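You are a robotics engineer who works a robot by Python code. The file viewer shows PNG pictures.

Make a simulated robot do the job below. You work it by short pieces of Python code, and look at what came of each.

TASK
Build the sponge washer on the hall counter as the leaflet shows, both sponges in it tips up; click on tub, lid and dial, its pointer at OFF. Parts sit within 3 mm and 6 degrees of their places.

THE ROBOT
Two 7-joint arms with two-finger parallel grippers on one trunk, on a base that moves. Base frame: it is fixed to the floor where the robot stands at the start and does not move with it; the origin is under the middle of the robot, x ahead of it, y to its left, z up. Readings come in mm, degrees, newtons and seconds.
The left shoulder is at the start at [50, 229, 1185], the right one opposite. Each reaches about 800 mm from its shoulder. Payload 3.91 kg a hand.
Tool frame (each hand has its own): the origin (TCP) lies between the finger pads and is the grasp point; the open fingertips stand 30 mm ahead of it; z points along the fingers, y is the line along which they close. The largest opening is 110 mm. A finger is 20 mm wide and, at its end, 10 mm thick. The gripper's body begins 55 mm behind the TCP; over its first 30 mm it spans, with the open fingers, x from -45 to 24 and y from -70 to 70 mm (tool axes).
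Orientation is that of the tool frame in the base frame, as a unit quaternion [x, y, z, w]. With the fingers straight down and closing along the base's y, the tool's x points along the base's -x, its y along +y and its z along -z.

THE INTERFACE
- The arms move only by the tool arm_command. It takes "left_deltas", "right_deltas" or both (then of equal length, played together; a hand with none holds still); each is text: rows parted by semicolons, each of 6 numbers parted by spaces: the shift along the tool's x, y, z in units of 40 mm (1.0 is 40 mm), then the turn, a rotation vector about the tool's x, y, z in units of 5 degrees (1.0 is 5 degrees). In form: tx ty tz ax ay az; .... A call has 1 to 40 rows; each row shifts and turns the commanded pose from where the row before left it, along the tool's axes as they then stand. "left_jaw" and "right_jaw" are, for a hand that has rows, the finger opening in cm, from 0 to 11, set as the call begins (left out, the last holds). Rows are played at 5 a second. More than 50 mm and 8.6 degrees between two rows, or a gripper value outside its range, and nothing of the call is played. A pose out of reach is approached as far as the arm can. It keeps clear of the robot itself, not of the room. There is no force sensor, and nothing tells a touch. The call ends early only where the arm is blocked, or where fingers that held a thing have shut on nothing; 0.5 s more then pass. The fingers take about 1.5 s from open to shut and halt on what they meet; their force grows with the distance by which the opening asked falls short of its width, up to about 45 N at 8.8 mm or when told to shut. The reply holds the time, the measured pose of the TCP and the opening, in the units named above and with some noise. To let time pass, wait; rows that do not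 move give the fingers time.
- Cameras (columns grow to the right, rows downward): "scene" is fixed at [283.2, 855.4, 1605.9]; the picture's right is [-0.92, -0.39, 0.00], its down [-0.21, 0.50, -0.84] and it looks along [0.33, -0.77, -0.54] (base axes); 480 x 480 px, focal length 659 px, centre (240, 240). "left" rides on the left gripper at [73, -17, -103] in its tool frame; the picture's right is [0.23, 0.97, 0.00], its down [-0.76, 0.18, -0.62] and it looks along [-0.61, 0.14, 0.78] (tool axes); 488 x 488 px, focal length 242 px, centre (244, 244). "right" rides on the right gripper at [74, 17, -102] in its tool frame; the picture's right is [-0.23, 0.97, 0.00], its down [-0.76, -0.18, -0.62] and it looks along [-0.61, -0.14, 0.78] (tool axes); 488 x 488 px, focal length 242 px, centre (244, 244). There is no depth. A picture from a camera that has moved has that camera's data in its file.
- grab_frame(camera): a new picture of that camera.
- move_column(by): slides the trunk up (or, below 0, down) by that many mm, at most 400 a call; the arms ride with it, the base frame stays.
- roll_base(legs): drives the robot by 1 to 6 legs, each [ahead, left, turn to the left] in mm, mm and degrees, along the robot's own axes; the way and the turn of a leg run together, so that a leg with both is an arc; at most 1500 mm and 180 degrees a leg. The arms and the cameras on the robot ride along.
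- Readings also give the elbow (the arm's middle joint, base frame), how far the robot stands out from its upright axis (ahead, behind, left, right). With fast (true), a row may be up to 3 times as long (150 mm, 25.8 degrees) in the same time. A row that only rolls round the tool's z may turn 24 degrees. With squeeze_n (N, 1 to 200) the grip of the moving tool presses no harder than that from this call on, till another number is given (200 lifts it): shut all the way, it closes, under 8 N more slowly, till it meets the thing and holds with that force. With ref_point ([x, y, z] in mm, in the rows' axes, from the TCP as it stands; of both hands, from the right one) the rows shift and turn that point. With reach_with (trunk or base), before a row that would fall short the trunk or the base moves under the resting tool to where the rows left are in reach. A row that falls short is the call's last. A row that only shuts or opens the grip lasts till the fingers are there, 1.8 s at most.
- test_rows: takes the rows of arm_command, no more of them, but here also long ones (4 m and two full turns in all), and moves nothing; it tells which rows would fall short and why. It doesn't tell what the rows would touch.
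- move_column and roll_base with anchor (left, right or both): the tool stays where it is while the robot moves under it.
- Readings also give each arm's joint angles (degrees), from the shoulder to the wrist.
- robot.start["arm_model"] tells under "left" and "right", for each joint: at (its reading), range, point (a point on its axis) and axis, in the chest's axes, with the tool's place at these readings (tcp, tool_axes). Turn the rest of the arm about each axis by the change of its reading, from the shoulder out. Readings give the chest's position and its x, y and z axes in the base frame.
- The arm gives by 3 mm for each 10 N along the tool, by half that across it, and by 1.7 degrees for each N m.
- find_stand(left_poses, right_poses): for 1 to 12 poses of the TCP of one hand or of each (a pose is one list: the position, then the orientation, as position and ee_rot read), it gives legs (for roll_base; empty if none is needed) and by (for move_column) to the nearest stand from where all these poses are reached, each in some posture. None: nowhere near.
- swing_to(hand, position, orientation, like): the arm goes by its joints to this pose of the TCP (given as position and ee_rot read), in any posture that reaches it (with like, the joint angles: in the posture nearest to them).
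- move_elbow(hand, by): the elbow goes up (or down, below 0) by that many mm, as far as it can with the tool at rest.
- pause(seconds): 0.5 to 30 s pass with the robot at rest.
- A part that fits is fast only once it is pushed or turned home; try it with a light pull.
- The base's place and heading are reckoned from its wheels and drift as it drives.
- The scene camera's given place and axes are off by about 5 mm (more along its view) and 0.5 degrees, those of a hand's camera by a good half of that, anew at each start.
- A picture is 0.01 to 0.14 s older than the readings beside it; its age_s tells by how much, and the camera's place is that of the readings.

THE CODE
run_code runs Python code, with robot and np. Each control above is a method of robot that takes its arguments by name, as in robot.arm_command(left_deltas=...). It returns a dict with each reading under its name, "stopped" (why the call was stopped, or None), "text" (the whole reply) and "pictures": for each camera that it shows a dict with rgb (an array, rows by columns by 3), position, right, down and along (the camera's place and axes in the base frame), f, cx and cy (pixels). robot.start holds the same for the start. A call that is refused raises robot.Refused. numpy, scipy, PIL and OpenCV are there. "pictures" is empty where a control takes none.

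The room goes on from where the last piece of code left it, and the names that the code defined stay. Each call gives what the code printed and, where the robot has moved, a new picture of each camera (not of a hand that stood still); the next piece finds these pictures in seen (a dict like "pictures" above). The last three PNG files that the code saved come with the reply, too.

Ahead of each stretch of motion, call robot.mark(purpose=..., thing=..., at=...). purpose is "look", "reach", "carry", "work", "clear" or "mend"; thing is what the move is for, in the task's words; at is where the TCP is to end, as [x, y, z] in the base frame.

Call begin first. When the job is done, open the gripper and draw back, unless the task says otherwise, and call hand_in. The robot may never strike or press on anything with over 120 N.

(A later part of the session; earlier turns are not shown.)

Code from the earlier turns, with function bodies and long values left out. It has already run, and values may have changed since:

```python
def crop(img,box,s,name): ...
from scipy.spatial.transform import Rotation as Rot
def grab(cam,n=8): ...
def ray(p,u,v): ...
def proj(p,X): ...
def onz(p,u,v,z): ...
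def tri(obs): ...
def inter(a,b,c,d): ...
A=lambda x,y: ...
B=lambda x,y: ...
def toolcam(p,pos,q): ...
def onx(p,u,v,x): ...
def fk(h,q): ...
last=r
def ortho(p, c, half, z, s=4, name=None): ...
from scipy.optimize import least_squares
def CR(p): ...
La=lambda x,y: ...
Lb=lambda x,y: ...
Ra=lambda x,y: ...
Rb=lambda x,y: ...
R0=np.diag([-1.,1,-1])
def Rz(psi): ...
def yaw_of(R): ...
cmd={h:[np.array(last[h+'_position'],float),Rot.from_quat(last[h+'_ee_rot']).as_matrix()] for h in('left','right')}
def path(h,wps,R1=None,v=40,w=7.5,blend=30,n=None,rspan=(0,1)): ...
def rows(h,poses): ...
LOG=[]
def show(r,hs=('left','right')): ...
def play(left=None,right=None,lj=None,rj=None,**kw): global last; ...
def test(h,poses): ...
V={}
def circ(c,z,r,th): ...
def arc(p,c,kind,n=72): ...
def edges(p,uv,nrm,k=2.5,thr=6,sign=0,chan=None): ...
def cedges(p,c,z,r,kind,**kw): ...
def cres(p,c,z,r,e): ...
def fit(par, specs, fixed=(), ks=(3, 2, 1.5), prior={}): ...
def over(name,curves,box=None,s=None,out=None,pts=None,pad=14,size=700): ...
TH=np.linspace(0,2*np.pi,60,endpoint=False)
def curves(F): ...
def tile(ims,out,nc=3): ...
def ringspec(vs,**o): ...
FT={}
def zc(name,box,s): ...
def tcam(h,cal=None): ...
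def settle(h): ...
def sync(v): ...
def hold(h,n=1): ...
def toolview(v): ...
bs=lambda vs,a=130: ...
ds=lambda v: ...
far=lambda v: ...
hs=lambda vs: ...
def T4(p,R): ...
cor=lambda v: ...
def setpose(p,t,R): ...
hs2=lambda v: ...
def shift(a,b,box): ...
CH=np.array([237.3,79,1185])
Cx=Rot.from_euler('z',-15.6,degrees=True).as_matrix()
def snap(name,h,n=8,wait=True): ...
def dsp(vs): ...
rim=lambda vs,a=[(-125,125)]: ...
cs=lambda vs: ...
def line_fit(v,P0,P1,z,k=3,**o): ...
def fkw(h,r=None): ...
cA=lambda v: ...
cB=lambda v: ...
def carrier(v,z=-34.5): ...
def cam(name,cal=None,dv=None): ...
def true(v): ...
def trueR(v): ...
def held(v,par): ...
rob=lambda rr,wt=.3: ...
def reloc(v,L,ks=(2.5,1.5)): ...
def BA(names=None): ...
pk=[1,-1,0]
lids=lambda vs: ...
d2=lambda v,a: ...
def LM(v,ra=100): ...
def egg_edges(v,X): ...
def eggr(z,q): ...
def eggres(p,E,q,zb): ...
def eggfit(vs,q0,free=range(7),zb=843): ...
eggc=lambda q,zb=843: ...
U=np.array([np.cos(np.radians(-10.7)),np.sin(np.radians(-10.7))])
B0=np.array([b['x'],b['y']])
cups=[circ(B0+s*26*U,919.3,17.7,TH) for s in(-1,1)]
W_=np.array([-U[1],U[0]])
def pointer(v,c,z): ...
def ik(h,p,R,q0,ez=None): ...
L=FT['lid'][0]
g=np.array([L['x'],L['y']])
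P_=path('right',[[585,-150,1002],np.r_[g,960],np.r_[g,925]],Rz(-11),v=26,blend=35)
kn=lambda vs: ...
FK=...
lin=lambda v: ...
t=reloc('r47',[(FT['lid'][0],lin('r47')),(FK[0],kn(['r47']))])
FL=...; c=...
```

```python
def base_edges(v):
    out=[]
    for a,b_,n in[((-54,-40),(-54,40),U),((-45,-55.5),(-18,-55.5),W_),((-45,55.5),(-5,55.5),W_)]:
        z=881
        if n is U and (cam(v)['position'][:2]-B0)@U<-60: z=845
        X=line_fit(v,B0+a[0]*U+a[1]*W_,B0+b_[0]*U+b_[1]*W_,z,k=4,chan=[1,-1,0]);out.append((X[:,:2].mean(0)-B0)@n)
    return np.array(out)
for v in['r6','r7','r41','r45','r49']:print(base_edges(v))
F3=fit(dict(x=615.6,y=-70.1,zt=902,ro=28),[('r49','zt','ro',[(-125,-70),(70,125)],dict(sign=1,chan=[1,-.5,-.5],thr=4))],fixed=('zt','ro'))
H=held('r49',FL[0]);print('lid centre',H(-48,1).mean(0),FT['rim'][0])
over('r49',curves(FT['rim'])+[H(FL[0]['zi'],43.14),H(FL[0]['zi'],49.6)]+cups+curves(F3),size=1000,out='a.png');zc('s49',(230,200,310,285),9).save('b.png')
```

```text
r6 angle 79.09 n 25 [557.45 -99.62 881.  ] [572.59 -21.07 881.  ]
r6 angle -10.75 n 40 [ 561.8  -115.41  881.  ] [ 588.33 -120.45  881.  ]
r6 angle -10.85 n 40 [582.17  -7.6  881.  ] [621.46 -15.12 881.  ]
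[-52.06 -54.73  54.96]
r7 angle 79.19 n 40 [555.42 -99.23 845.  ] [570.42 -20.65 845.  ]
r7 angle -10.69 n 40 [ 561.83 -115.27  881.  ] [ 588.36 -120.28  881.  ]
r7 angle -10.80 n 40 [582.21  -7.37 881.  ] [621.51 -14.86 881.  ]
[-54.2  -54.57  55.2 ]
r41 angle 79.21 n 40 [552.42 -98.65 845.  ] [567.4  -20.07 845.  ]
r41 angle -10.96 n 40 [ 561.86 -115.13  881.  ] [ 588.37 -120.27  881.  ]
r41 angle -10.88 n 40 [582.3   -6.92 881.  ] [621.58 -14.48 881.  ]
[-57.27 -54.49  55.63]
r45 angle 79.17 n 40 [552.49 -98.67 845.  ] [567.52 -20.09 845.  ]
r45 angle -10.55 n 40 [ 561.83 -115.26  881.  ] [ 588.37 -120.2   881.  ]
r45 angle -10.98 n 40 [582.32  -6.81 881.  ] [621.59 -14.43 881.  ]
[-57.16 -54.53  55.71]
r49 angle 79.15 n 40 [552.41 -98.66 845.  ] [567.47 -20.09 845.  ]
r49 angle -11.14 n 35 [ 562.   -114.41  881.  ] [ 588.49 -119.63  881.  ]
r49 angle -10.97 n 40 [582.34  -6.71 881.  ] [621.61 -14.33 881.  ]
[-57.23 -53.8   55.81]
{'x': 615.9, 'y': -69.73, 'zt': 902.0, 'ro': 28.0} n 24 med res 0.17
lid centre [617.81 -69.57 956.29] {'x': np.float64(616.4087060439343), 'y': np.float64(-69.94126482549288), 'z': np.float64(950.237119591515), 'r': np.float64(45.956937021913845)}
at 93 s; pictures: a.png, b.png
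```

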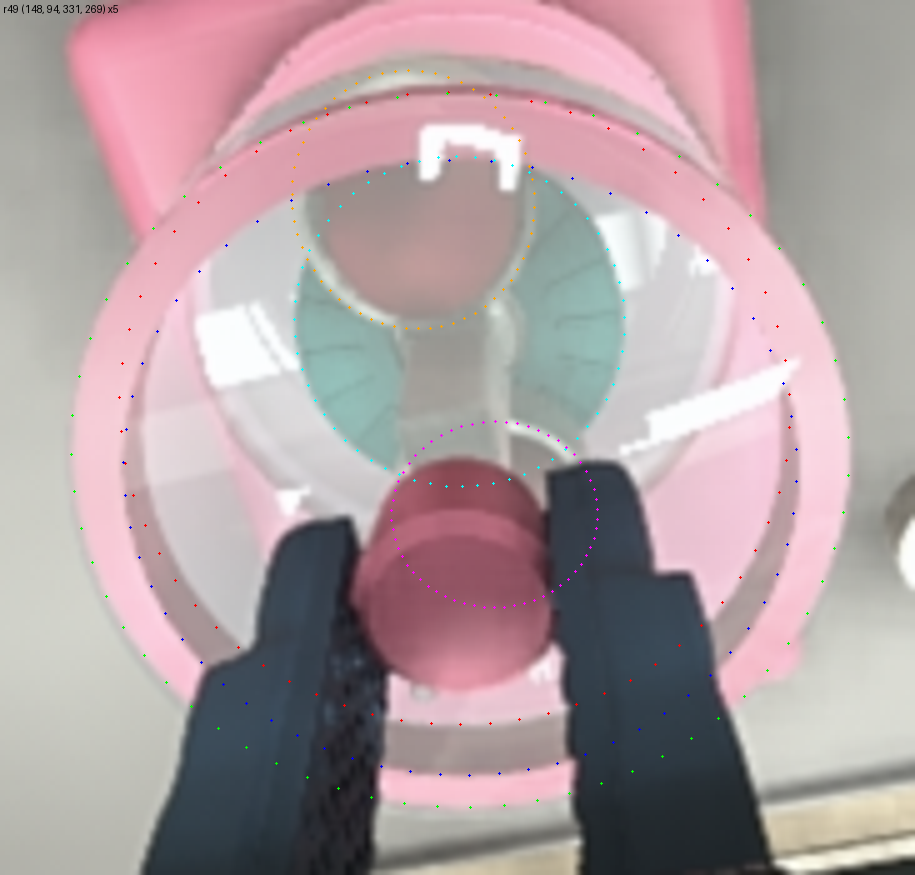

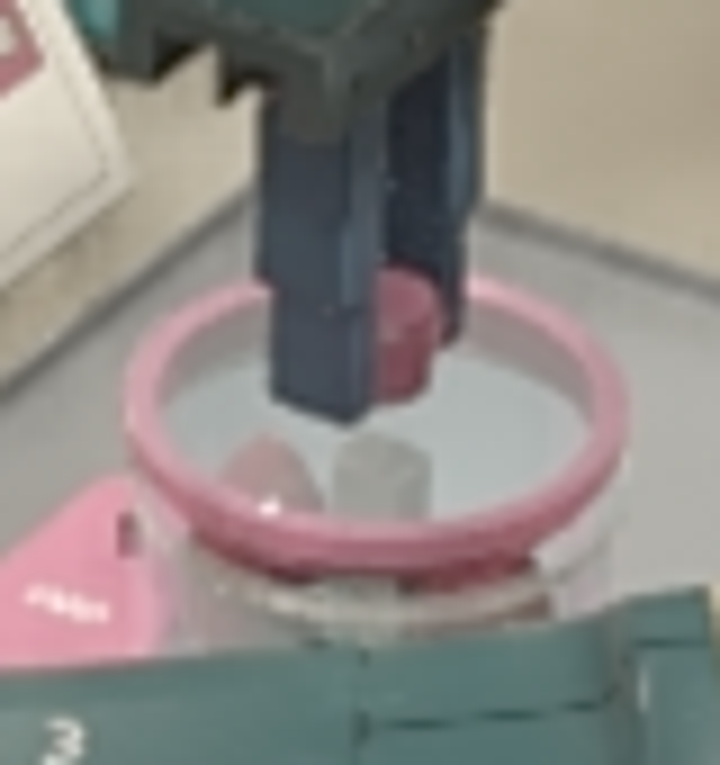

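```python
c=c+[-1.3,-.2];Rr=cmd['right'][1]
play(right=[(np.r_[c,z],Rr) for z in(1004,1002.5,1000.5,998,995.5)])
snap('r50','right');snap('s50','scene',wait=False)
def lidcheck(v):
    reloc(v,LM(v)[2:]+[(dict(x=615.7,y=-69.9,zt=902,ro=28),[(v,'zt','ro',[(-120,-70),(70,120)],dict(sign=1,chan=[1,-.5,-.5],thr=4))])])
    print('lid centre',held(v,FL[0])(-50.5,1).mean(0),'in hand: knob',shift('r49',v,(226,190,252,226)),'far rim',shift('r49',v,(226,244,258,260)))
lidcheck('r50')
tile([zc(v,(150,90,330,270),4) for v in('r49','r50')],'a.png');zc('s50',(230,200,310,285),9).save('b.png')
```

```text
right [616.9, -69.9, 998.2] err [1.59 0.28 2.7 ] yaw -11.1 rot err [-0.57  0.05 -0.14] w 22.8
   q [93.3, 23.2, -93.0, 104.9, -87.7, 88.1, -102.9] elbow [ 477.  -335.1 1202.2] wall gap 147
t 94.0 chest [237.9, 79.2, 1184.3] stopped None
r50 cmd [615.31 -70.18 995.5 ] fk err [2.6  0.38 3.17] cam err [2.66 0.88 3.22] yaw -11.13 tilt [ 0.01 -0.55]
r50 shift [-0.42  0.2   0.19  0.    0.03  0.03] sd [0.29 0.2  0.34] [(72, 0.12), (20, 0.11)] tcp [617.5  -69.5  998.87] yaw -11.10
lid centre [616.35 -70.   948.37] in hand: knob (array([-0.4 ,  0.65], dtype=float32), 0.921) far rim (array([-1.8 , -1.31], dtype=float32), 0.887)
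at 94 s; pictures: scene, right, a.png, b.png
```

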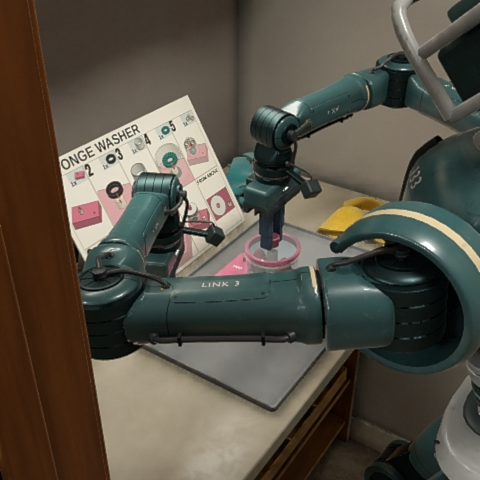

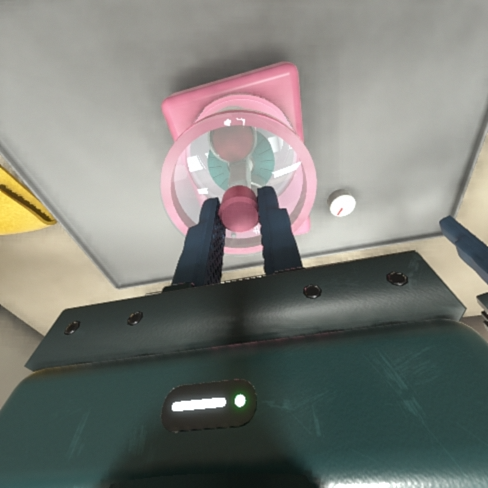

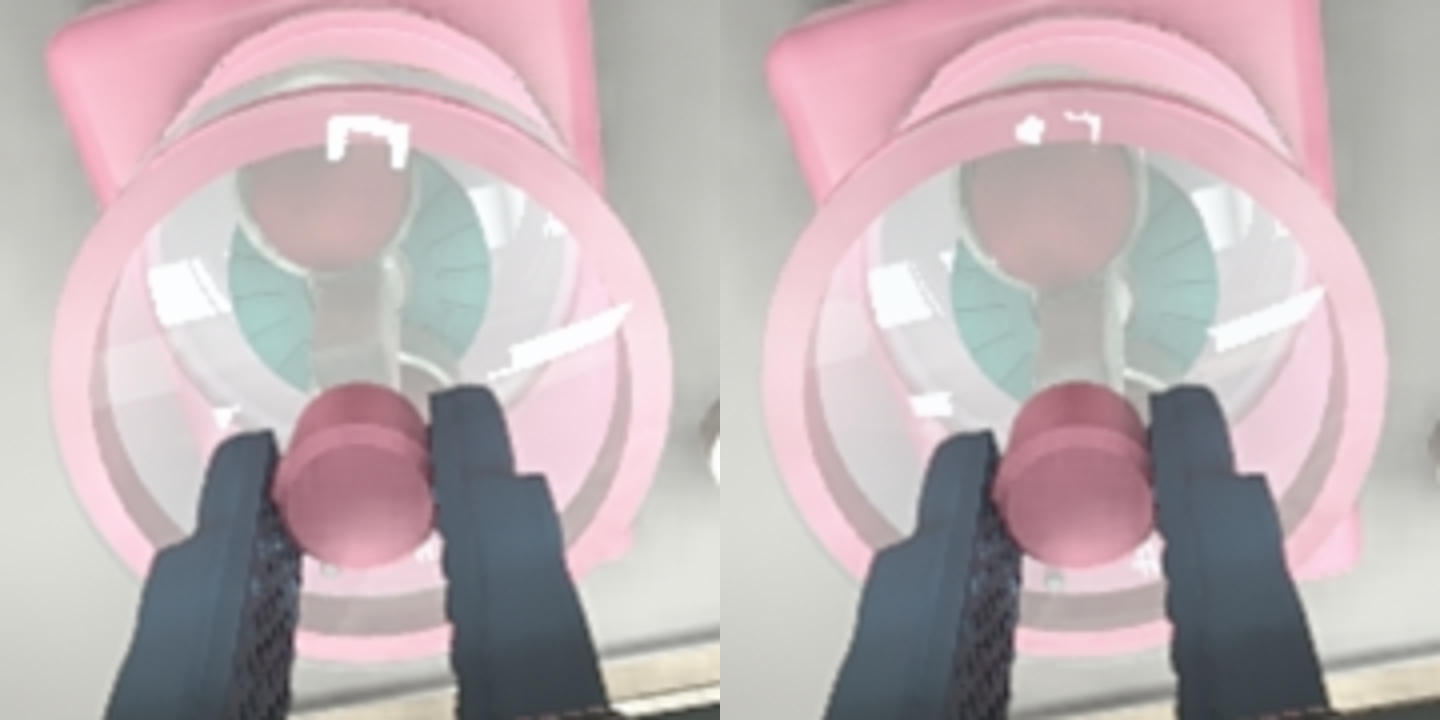

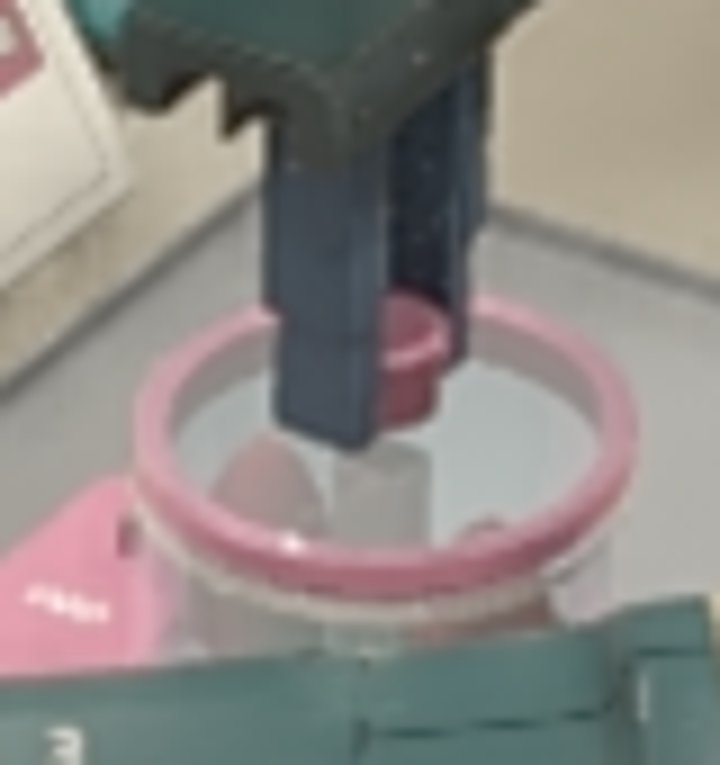

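```python
def pose_fit(vspecs,x0,pri=None,ks=(3,2,1.5)):
    # x: centre (3), tilt about x,y (deg); vspecs: (view,dz,r,arc,opts)
    x=np.array(x0,float)
    def pts(x,dz,r,th): return x[:3]+circ((0,0),dz,r,th)@Rot.from_rotvec(np.radians([x[3],x[4],0])).as_matrix().T
    C={s[0]:cam(s[0]) for s in vspecs}
    for k in ks:
        ed=[]
        for v,dz,r,a,o in vspecs:
            p=C[v];th=arc(p,x[:2],a,n=120);uv=proj(p,pts(x,dz,r,th));tg=proj(p,pts(x,dz,r,th+.01))-uv
            n=np.stack([tg[:,1],-tg[:,0]],1);n/=np.linalg.norm(n,axis=1)[:,None];n*=np.sign(((proj(p,pts(x,dz,r+1,th))-uv)*n).sum(1))[:,None]
            E,ok=edges(p,uv,n,k=k,**o);ed.append((th[ok],E[ok],n[ok]))
        f=lambda x:np.concatenate([((proj(C[s[0]],pts(x,s[1],s[2],e[0]))-e[1])*e[2]).sum(1) for s,e in zip(vspecs,ed)])
        o_=least_squares(f,x,loss='cauchy',f_scale=.3);x=o_.x
    print(vspecs[0][0],x,len(o_.fun),'%.2f'%np.median(abs(o_.fun)))
    return x,[pts(x,s[1],s[2],TH) for s in vspecs]
def lsp(v): return [(v,0,43.2,[(-135,135)],dict(sign=1,chan=[1,-.6,0],thr=4)),(v,-.2,49.6,[(-180,-85),(85,180)],dict(sign=-1,chan=pk,thr=6)),(v,21.9,12.44,[(-180,-110),(110,180)],dict(sign=-1,chan=pk,thr=6)),(v,5.1,10.5,[(-60,60)],dict(sign=-1,chan=pk,thr=6))]
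reloc('r48',[(FT['lid'][0],lin('r48'))])
pose_fit(lsp('r48'),[575.4,-227.2,854.5,0,0])
x49,_=pose_fit(lsp('r49'),[617.8,-69.6,965.2,0,0])
x50,cv=pose_fit(lsp('r50'),[616.4,-70,959.8,0,0])
over('r50',cv+curves(FT['rim']),size=1100,out='a.png');
```

```text
r48 shift [ 0.13  0.77  0.98  0.01  0.   -0.  ] sd [0.09 0.09 0.32] [(35, 0.07)] tcp [ 576.87 -227.21  892.78] yaw -11.10
r48 [ 575.44 -227.22  853.61   -0.34   -0.83] 206 0.13
r49 [617.49 -69.35 965.26  -0.31  -0.83] 197 0.21
r50 [615.28 -70.06 960.12  -1.57   1.27] 193 0.24
at 94 s; pictures: a.png
```

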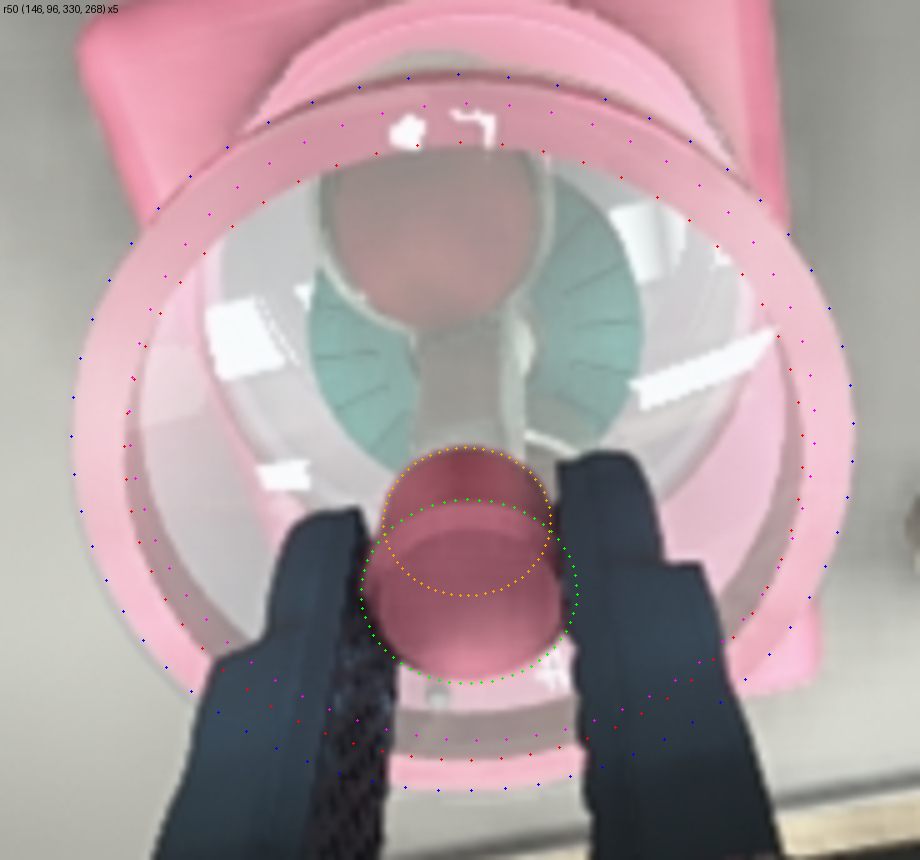

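```python
robot.mark(purpose='mend',thing='lid',at=[*B0,995])
c2=c+[1.1,.7]
play(right=[(np.r_[c,998.8],Rr),(np.r_[c2,999.2],Rr),(np.r_[c2,998],Rr),(np.r_[c2,995.5],Rr)])
c=c2
snap('r51','right');snap('s51','scene',wait=False)
lidcheck('r51')
x51,cv=pose_fit(lsp('r51'),np.r_[held('r51',FL[0])(-39.1,1).mean(0),0,0])
over('r51',cv+curves(FT['rim']),size=1000,out='a.png');zc('s51',(230,200,310,285),9).save('b.png')
```

```text
right [617.0, -69.7, 998.2] err [ 0.59 -0.22  2.7 ] yaw -11.1 rot err [-0.56  0.17 -0.14] w 22.8
   q [93.2, 23.1, -92.9, 104.7, -87.6, 88.2, -103.1] elbow [ 476.1 -334.  1200.2] wall gap 148
t 95.0 chest [237.6, 79.1, 1184.3] stopped None
r51 cmd [616.41 -69.48 995.5 ] fk err [1.75 0.09 3.12] cam err [ 1.67 -0.04  3.  ] yaw -11.08 tilt [-0.16 -0.51]
r51 shift [-0.33  0.21  0.45  0.02  0.02  0.03] sd [0.29 0.2  0.34] [(72, 0.14), (20, 0.11)] tcp [617.81 -69.21 999.05] yaw -11.05
lid centre [616.52 -69.66 948.55] in hand: knob (array([-0.11,  0.7 ], dtype=float32), 0.921) far rim (array([-2.33, -0.94], dtype=float32), 0.955)
r51 [615.56 -69.84 960.24  -1.65   1.32] 197 0.25
at 95 s; pictures: scene, a.png, b.png
```

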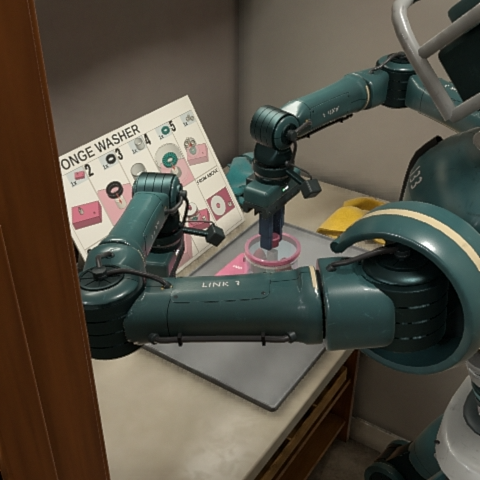

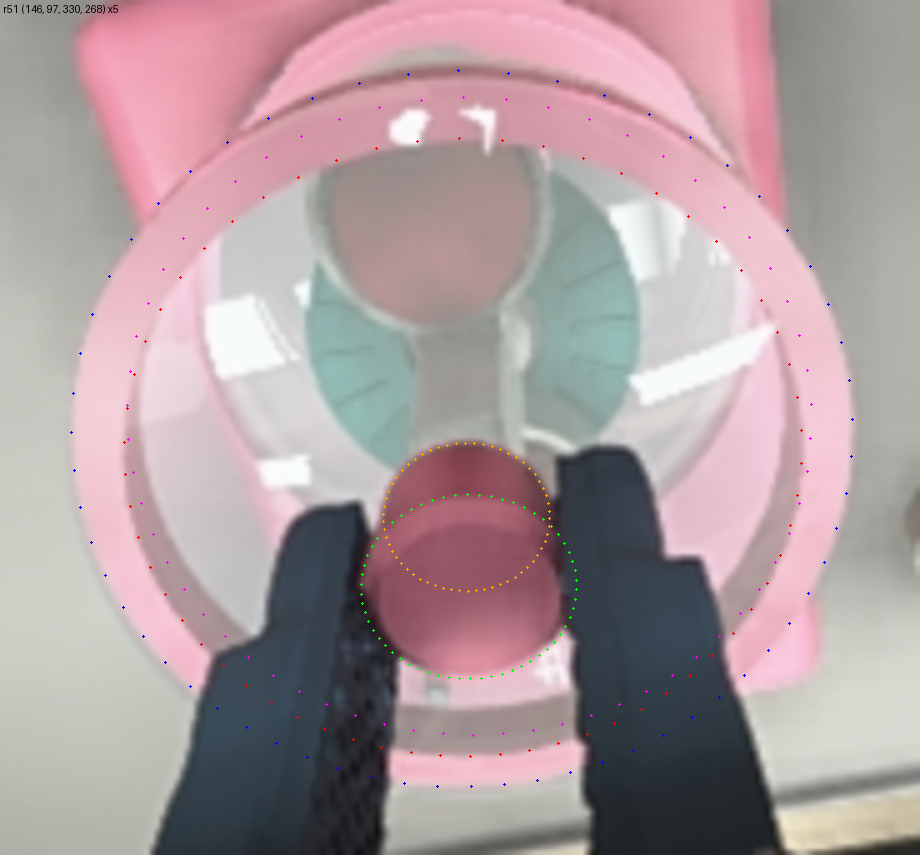

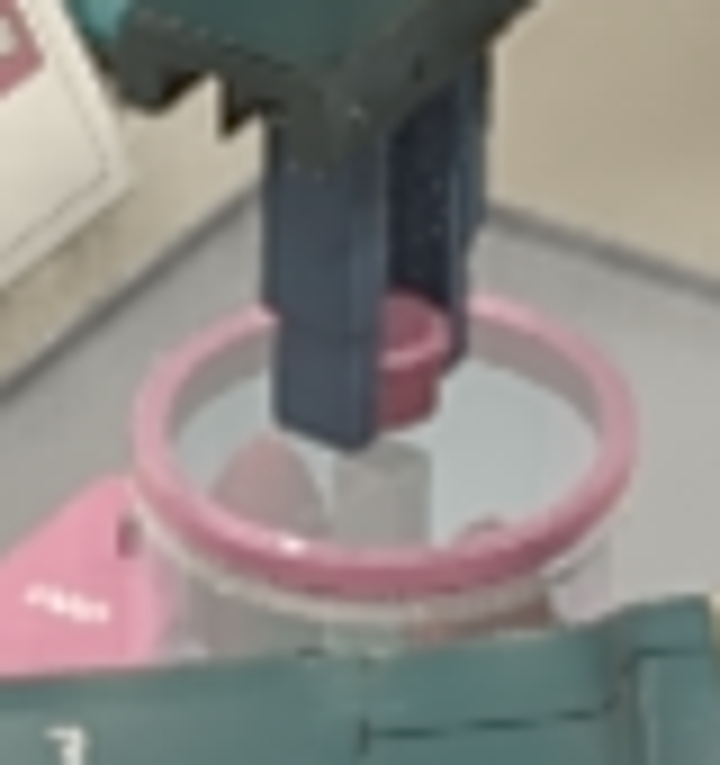

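```python
c2=c+[.2,.2]
play(right=[(np.r_[c,1000],Rr),(np.r_[c2,1000.8],Rr)])
c=c2
snap('r52','right');snap('s52','scene',wait=False)
lidcheck('r52')
x52,cv=pose_fit(lsp('r52'),np.r_[held('r52',FL[0])(-39.1,1).mean(0),0,0])
over('r52',cv+curves(FT['rim']),size=1000,out='a.png');zc('s52',(230,200,310,285),9).save('b.png')
```

```text
right [616.6, -69.5, 1000.4] err [-0.01 -0.22 -0.4 ] yaw -11.0 rot err [-0.09  0.24 -0.02] w 22.8
   q [93.3, 23.4, -92.6, 105.0, -87.3, 88.2, -103.0] elbow [ 474.9 -335.4 1201.4] wall gap 146
t 95.9 chest [237.9, 79.0, 1184.2] stopped None
r52 cmd [ 616.61  -69.28 1000.8 ] fk err [ 0.56 -0.23  0.02] cam err [ 0.37  0.84 -0.31] yaw -11.07 tilt [-0.18 -0.17]
r52 shift [ 0.04  0.37  0.34  0.01 -0.   -0.01] sd [0.29 0.21 0.34] [(72, 0.12), (20, 0.14)] tcp [ 617.18  -68.93 1001.09] yaw -11.08
lid centre [615.88 -69.09 950.6 ] in hand: knob (array([-0.55,  0.54], dtype=float32), 0.985) far rim (array([-3.66, -0.49], dtype=float32), 0.963)
r52 [615.02 -69.38 962.38  -1.38   0.87] 194 0.15
at 96 s; pictures: scene, a.png, b.png
```

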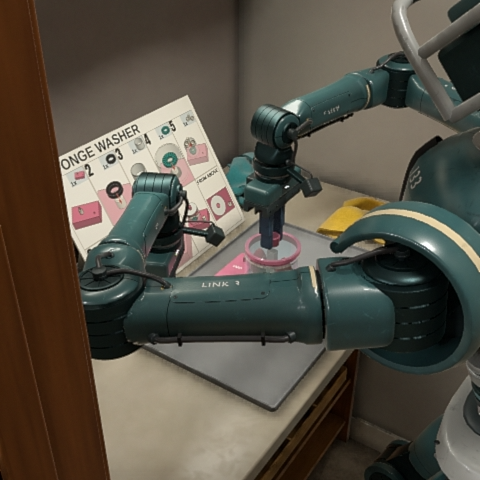

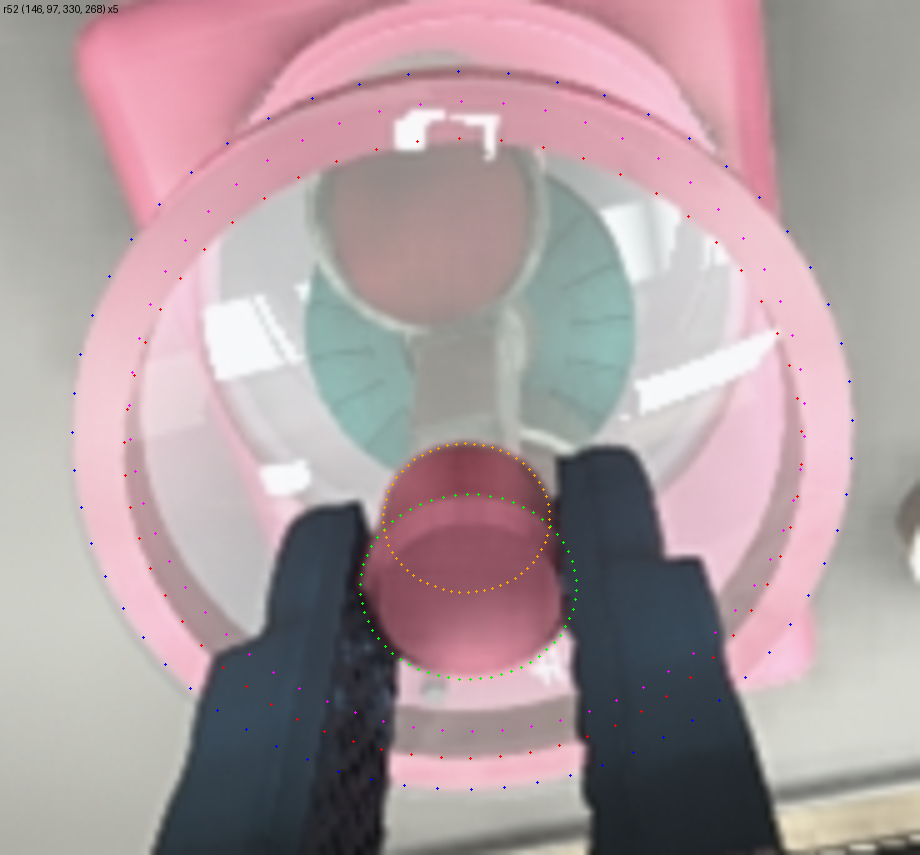

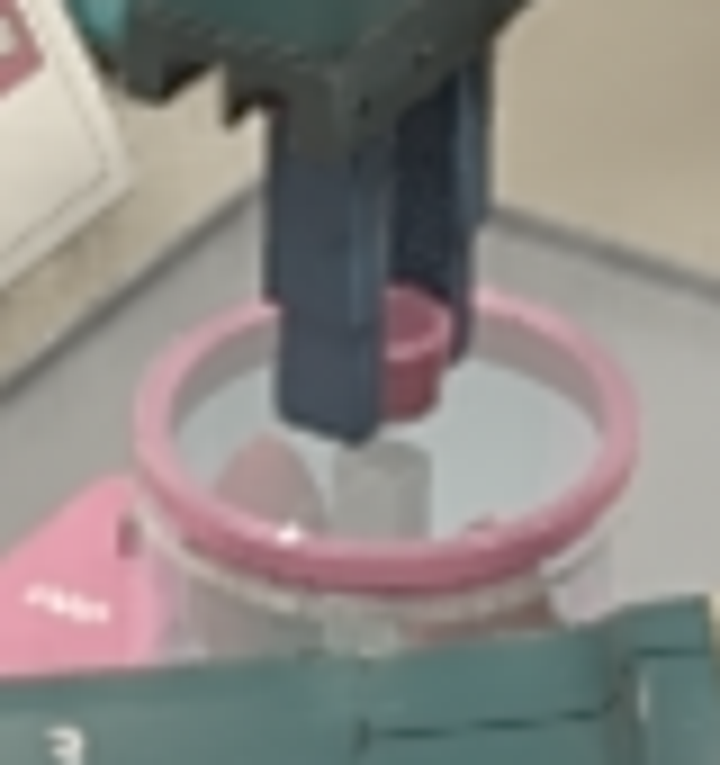

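```python
def plug(x):
    tl_=np.array([x[3]+.33,x[4]+.83,0]);return x[:3]+Rot.from_rotvec(np.radians(tl_)).apply([0,0,-11.3]),tl_
pb,tl_=plug(x52);print(pb,tl_)
Q=Rot.from_rotvec(np.radians(-tl_)).as_matrix()
TUB=np.array([616.35,-69.85])
newt=np.r_[TUB,pb[2]+.6]+Q@(true('r52')-pb)
pc=cmd['right'][0]+newt-true('r52');Rr=Q@cmd['right'][1];print(pc)
play(right=path('right',[pc],Rr,n=2))
snap('r53','right');lidcheck('r53')
x53,cv=pose_fit(lsp('r53'),np.r_[TUB,963,-.33,-.83])
pb,tl_=plug(x53);print('plug',pb,tl_)
```

```text
[614.68 -69.59 951.08] [-1.05  1.7   0.  ]
[ 616.8   -70.46 1001.46]
right [616.4, -70.7, 1000.2] err [-0.4  -0.24 -1.26] yaw -11.1 rot err [-0.17  0.01 -0.14] w 22.8
   q [93.1, 24.6, -92.4, 106.6, -88.8, 86.6, -102.6] elbow [ 471.7 -339.2 1199.3] wall gap 142
t 96.6 chest [238.0, 78.9, 1184.2] stopped None
r53 cmd [ 616.8   -70.46 1001.46] fk err [ 0.96  0.32 -0.83] cam err [ 1.32 -0.8   0.64] yaw -11.08 tilt [1.7 0.9]
r53 shift [-0.66  0.37 -0.28  0.01  0.04  0.05] sd [0.3  0.19 0.34] [(72, 0.13), (20, 0.1)] tcp [ 617.17  -70.   1000.63] yaw -11.04
lid centre [617.5  -69.21 950.13] in hand: knob (array([-0.23,  0.51], dtype=float32), 0.949) far rim (array([-3.15, -0.64], dtype=float32), 0.942)
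r53 [616.3  -69.71 961.79  -0.45  -1.08] 196 0.21
plug [616.35 -69.74 950.49] [-0.12 -0.25  0.  ]
at 97 s; pictures: scene
```

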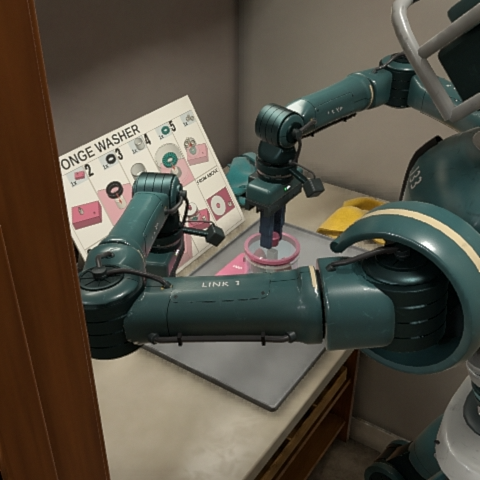

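```python
c=cmd['right'][0][:2].copy()
play(right=[(np.r_[c,z],Rr) for z in(1000,998,996)])
snap('r54','right');snap('s54','scene',wait=False);lidcheck('r54')
x54,cv=pose_fit(lsp('r54'),np.r_[TUB,true('r54')[2]-38.8,-.33,-.83])
pb,tl_=plug(x54);print('plug',pb,tl_)
over('r54',cv+curves(FT['rim']),size=1000,out='a.png');zc('s54',(230,200,310,285),9).save('b.png')
```

```text
right [619.3, -71.3, 996.5] err [ 2.5  -0.84  0.5 ] yaw -11.1 rot err [-0.17  0.01 -0.14] w 22.8
   q [92.7, 24.6, -92.8, 106.6, -89.3, 86.2, -102.6] elbow [ 470.2 -339.1 1198.2] wall gap 142
t 97.4 chest [237.9, 78.9, 1184.2] stopped None
r54 cmd [616.8  -70.46 996.  ] fk err [ 0.95  0.1  -0.02] cam err [ 1.44 -0.64 -0.81] yaw -11.09 tilt [1.68 0.87]
r54 shift [-0.58  0.47  0.37  0.03  0.02  0.05] sd [0.3  0.19 0.34] [(72, 0.13), (20, 0.12)] tcp [617.26 -70.04 996.18] yaw -11.04
lid centre [617.6  -69.26 945.68] in hand: knob (array([-0.03,  0.66], dtype=float32), 0.85) far rim (array([-4.22, -1.03], dtype=float32), 0.849)
r54 [616.34 -69.78 957.39  -0.29  -1.05] 198 0.14
plug [616.38 -69.77 946.09] [ 0.04 -0.22  0.  ]
at 97 s; pictures: scene, right, a.png, b.png
```

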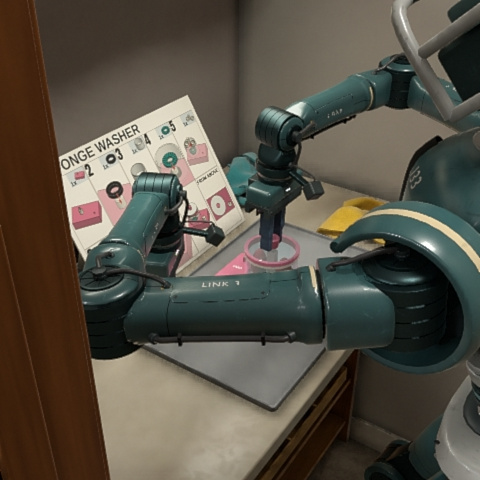

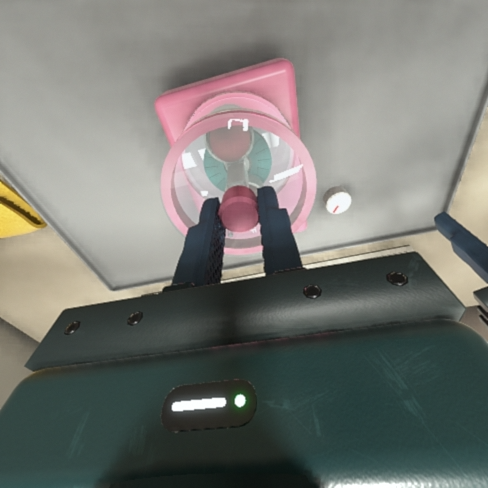

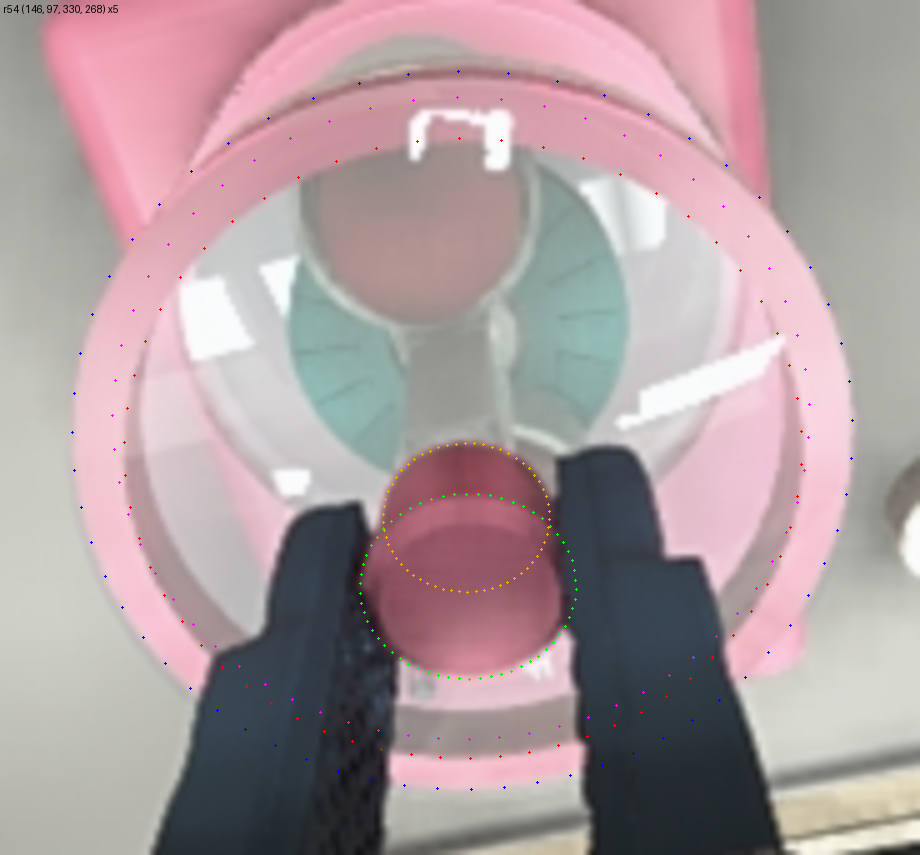

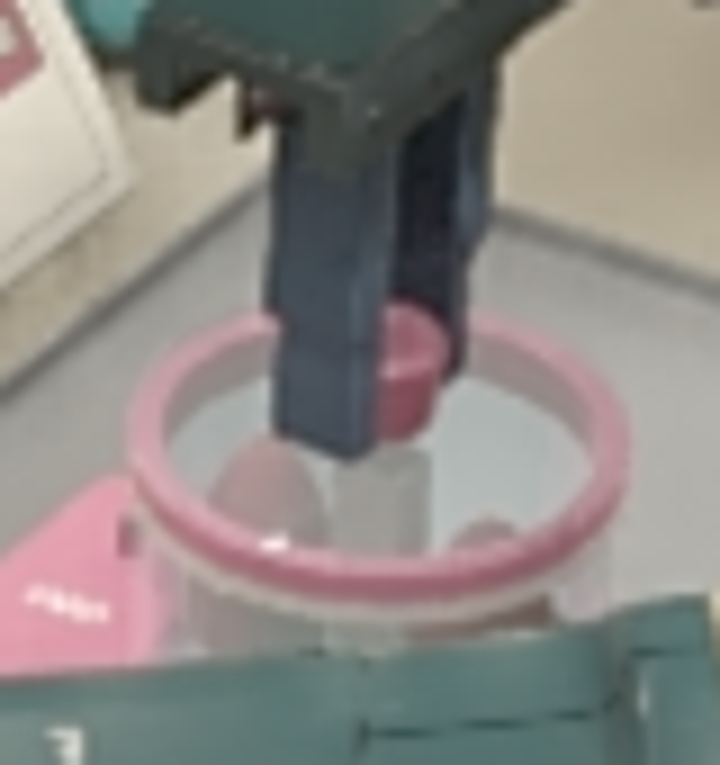

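```python
robot.mark(purpose='work',thing='lid',at=[*B0,994])
play(right=[(np.r_[c,z],Rr) for z in(993,990,987.3,987.3)])
snap('r55','right');snap('s55','scene',wait=False);lidcheck('r55')
x55,cv=pose_fit(lsp('r55'),np.r_[TUB,true('r55')[2]-38.8,-.33,-.83])
pb,tl_=plug(x55);print('plug',pb,tl_)
tile([zc(v,(230,220,310,285),8) for v in('s54','s55')],'b.png')
```

```text
right [616.6, -70.4, 994.7] err [-0.2   0.06  7.4 ] yaw -11.0 rot err [-0.07 -0.12 -0.02] w 22.8
   q [92.4, 24.6, -92.8, 106.5, -89.6, 86.0, -102.7] elbow [ 472.4 -341.4 1197.1] wall gap 140
t 98.3 chest [235.4, 78.8, 1184.3] stopped None
r55 cmd [616.8  -70.46 987.3 ] fk err [1.65 0.33 6.91] cam err [-0.06 -0.19  8.17] yaw -11.00 tilt [1.81 0.99]
r55 shift [-0.78  0.23  0.37  0.03  0.01  0.04] sd [0.3  0.19 0.34] [(72, 0.12), (20, 0.05)] tcp [617.33 -70.   994.83] yaw -10.96
lid centre [617.78 -69.13 944.33] in hand: knob (array([0.05, 0.66], dtype=float32), 0.94) far rim (array([-2.49, -0.88], dtype=float32), 0.972)
r55 [616.39 -69.62 955.99  -0.2   -0.66] 197 0.13
plug [616.36 -69.6  944.69] [0.13 0.17 0.  ]
at 98 s; pictures: scene, b.png
```

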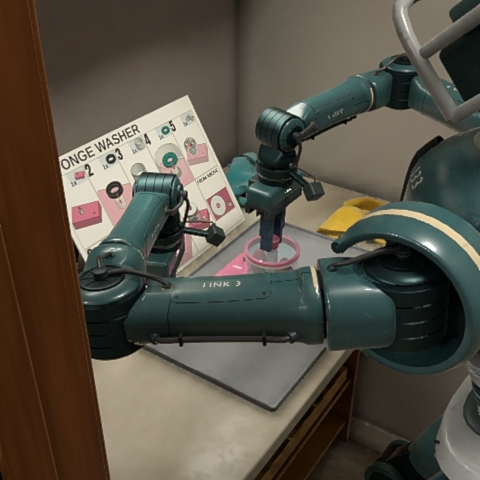

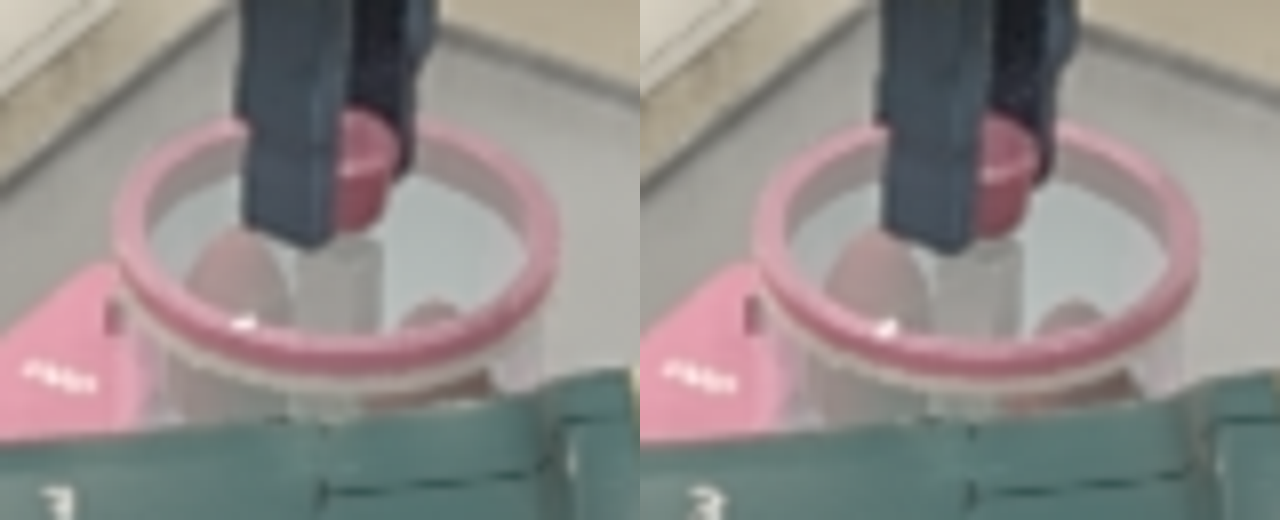

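```python
play(right=[(np.r_[c,z],Rr) for z in(991.5,995.5,998.5)])
snap('r56','right');snap('s56','scene',wait=False);lidcheck('r56')
x56,cv=pose_fit(lsp('r56'),np.r_[TUB,true('r56')[2]-38.8,-.33,-.83])
for a,b_ in[('r54','r55'),('r55','r56')]:print(a,b_,'cup',shift(a,b_,(205,140,235,170)),'base corner',shift(a,b_,(150,88,180,115)),'dial',shift(a,b_,(320,182,356,218)))
print('scene lid',shift('s54','s55',(243,236,262,270)),shift('s55','s56',(243,236,262,270)))
tile([zc(v,(230,220,310,285),8) for v in('s55','s56')],'b.png')
```

```text
right [616.9, -71.1, 995.0] err [ 0.1  -0.64 -3.5 ] yaw -11.0 rot err [ 0.07  0.1  -0.02] w 22.8
   q [92.5, 24.8, -92.6, 106.6, -89.2, 86.2, -103.0] elbow [ 471.  -342.  1196.9] wall gap 139
t 99.2 chest [236.0, 78.7, 1185.7] stopped None
r56 cmd [616.8  -70.46 998.5 ] fk err [ 0.72 -0.37 -1.88] cam err [ 0.24 -0.54 -2.82] yaw -10.91 tilt [1.58 1.12]
r56 shift [ 0.09  0.65 -1.34 -0.03  0.03 -0.09] sd [0.3  0.19 0.34] [(72, 0.12), (20, 0.11)] tcp [617.51 -70.22 995.09] yaw -11.00
lid centre [617.74 -69.27 944.59] in hand: knob (array([-0.03,  0.57], dtype=float32), 0.949) far rim (array([-2.87, -0.75], dtype=float32), 0.969)
r56 [616.45 -69.78 956.25  -0.12  -0.44] 197 0.22
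r54 r55 cup None base corner (array([-0.73,  0.02], dtype=float32), 0.983) dial (array([-0.15,  0.35], dtype=float32), 0.958)
r55 r56 cup (array([0.05, 0.01], dtype=float32), 0.991) base corner (array([0.13, 0.07], dtype=float32), 0.98) dial (array([0.2 , 0.21], dtype=float32), 0.973)
scene lid (array([0.15, 0.61], dtype=float32), 0.967) (array([ 0.48, -0.3 ], dtype=float32), 0.821)
at 99 s; pictures: scene, b.png
```

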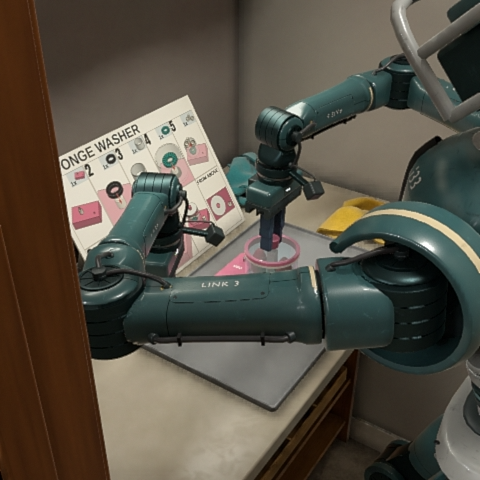

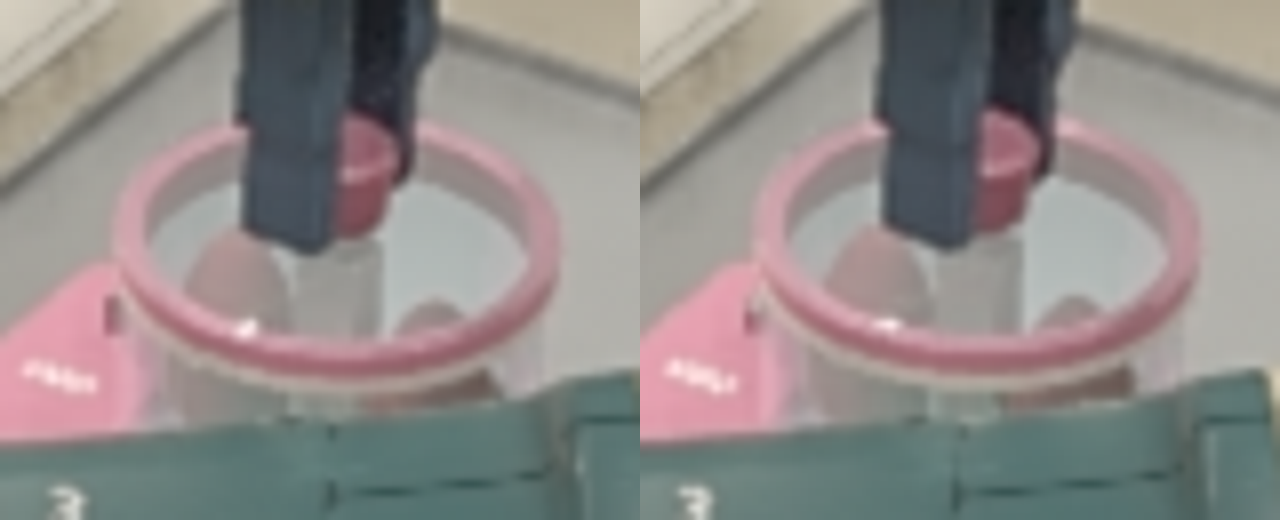

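```python
robot.mark(purpose='clear',thing='lid',at=[640,-285,1110])
play(right=hold('right'),rj=44)
P_=path('right',[np.r_[c,1050],[640,-285,1110]],Rz(0),v=38,blend=28,rspan=(.15,1))
print(test('right',P_))
play(right=P_)
dl=FT['dial'][0];g=np.array([dl['x'],dl['y']])
robot.mark(purpose='reach',thing='dial',at=[*g,879])
P_=path('left',[np.r_[g,945],np.r_[g,906]],Rz(40),v=26,blend=30,rspan=(0,.7))
print(test('left',P_))
play(left=P_,lj=41)
snap('l57','left');snap('r57','right',wait=False)
t=reloc('l57',LM('l57')[2:]);pointer('l57',g,dl['zt']+.3)
x57,cv=pose_fit(lsp('r57'),np.r_[TUB,956,-.33,-.83])
over('l57',curves(FT['dial']),size=700,out='a.png',pad=40);
```

```text
right [617.1, -70.1, 997.9] err [ 0.3   0.36 -0.6 ] yaw -11.0 rot err [ 0.07  0.1  -0.02] w 43.7
   q [92.7, 24.7, -92.4, 106.5, -89.0, 86.5, -102.9] elbow [ 470.9 -341.6 1196.1] wall gap 139
t 100.3 chest [235.6, 78.9, 1186.0] stopped None
every row is in reach
right [639.6, -286.2, 1108.6] err [-0.4 -1.2 -1.4] yaw -0.2 rot err [ 0.23 -0.23 -0.23] w 43.7
   q [101.4, 46.9, -85.4, 92.3, -81.4, 102.4, -148.7] elbow [ 379.  -417.9 1230.2] wall gap 47
t 102.8 chest [236.4, 78.7, 1185.6] stopped None
every row is in reach
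left [722.0, 8.7, 906.9] err [-0.09  0.07  0.9 ] yaw 39.8 rot err [ 0.22  0.08 -0.23] w 40.3
   q [79.9, 21.3, -91.9, 85.5, -98.9, 83.9, -59.8] elbow [ 652.4  299.9 1131.3] wall gap 179
t 104.6 chest [236.5, 78.7, 1185.2] stopped None
l57 cmd [722.09   8.63 906.  ] fk err [-0.55 -0.42  0.79] cam err [-1.09 -0.71  0.93] yaw 39.76 tilt [-0.1   0.15]
r57 cmd [ 640. -285. 1110.] fk err [ 0.9  -0.25 -0.63] cam err [ 0.35 -0.71  0.31] yaw -0.28 tilt [0.14 0.15]
l57 shift [ 0.34 -0.54  0.83  0.01 -0.01  0.  ] sd [0.15 0.18 0.42] [(71, 0.13)] tcp [721.77   7.61 907.65] yaw 39.76
l57 pointer centroid -37.2 axis -44.2 [ 5.55 -4.21]
r57 [616.94 -69.01 952.71  -1.05  -1.83] 101 0.12
at 105 s; pictures: scene, right, left, a.png
```

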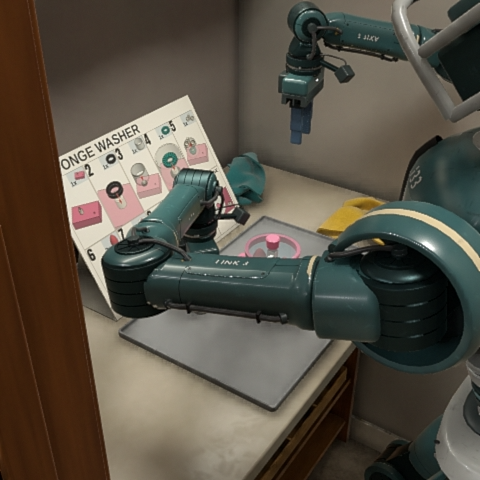

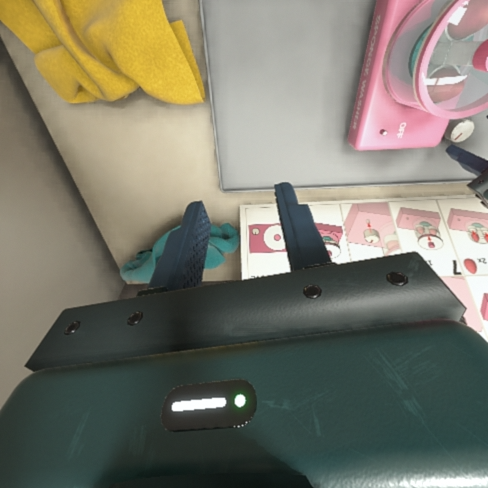

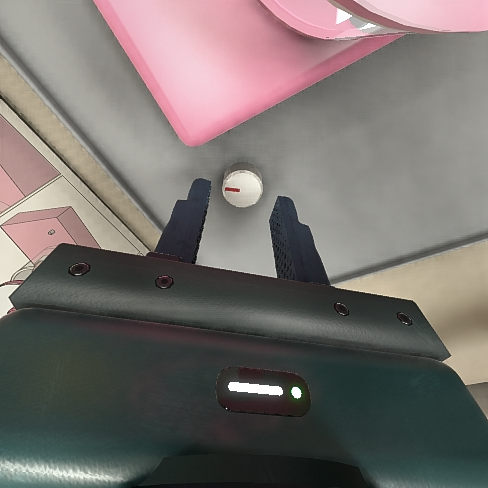

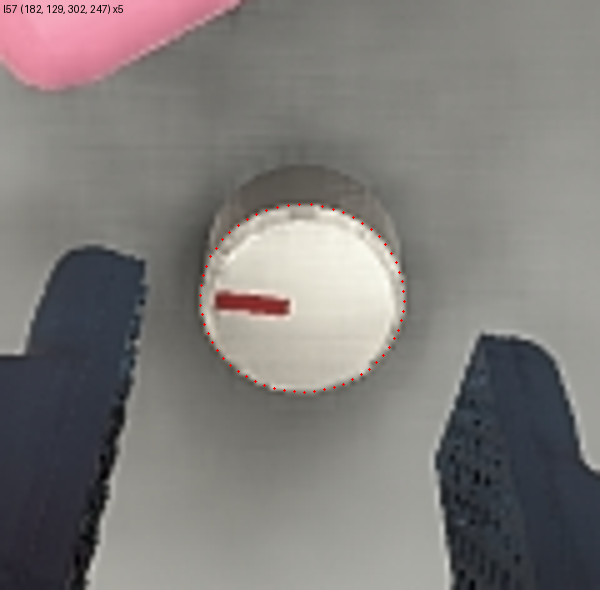

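```python
play(left=path('left',[np.r_[g+[.25,.7],878]],v=11))
snap('l58','left');t=reloc('l58',LM('l58')[2:])
if np.linalg.norm(t[:2]-g)<1.3 and 876.5<t[2]<881:
    play(left=hold('left'),lj=0,squeeze_n=40)
    snap('l59','left');tz=t[2];tv=toolview('l59')
    dsd=lambda v:[(v,'zt','r',[(-180,-110),(110,180),(-70,70)],dict(sign=-1)),(v,'zb','r',[(-55,55)],dict(thr=2))]
    FD=fit(dict(x=0,y=0,zt=dl['zt']-tz,zb=843.3-tz,r=14.1),dsd(tv),fixed=('zt',))
    pointer(tv,(FD[0]['x'],FD[0]['y']),FD[0]['zt']+2)
    over(tv,curves(FD),size=900,out='a.png',pad=25)
```

```text
left [722.3, 9.5, 877.0] err [-0.04  0.17 -1.  ] yaw 39.8 rot err [ 0.11  0.04 -0.23] w 40.3
   q [77.3, 20.8, -93.4, 83.7, -101.0, 81.1, -60.5] elbow [ 649.7  296.4 1117.9] wall gap 183
t 105.7 chest [236.5, 78.7, 1185.2] stopped None
l58 cmd [722.34   9.33 878.  ] fk err [-0.24  0.07 -0.34] cam err [-1.78  0.45 -0.11] yaw 39.74 tilt [-0.07  0.14]
l58 shift [-0.04 -0.93  0.26  0.   -0.    0.  ] sd [0.14 0.17 0.35] [(65, 0.13)] tcp [721.76   8.54 877.96] yaw 39.74
left [722.3, 9.4, 877.1] err [-0.04  0.07 -0.9 ] yaw 39.8 rot err [ 0.11  0.04 -0.23] w 26.9
   q [77.3, 20.8, -93.4, 83.7, -101.1, 81.0, -60.5] elbow [ 649.7  296.4 1117.9] wall gap 183
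t 106.9 chest [236.4, 78.7, 1185.2] stopped None
l59 cmd [722.34   9.33 878.  ] fk err [ 0.14 -0.2  -0.34] cam err [-1.85  0.43 -0.1 ] yaw 39.73 tilt [-0.03  0.11]
{'x': 0.5, 'y': 0.14, 'zt': -20.16, 'zb': -35.24, 'r': 14.13} n 76 med res 0.13
l59t pointer centroid -85.8 axis -83.4 [ 0.44 -5.99]
at 107 s; pictures: scene, left, a.png
```

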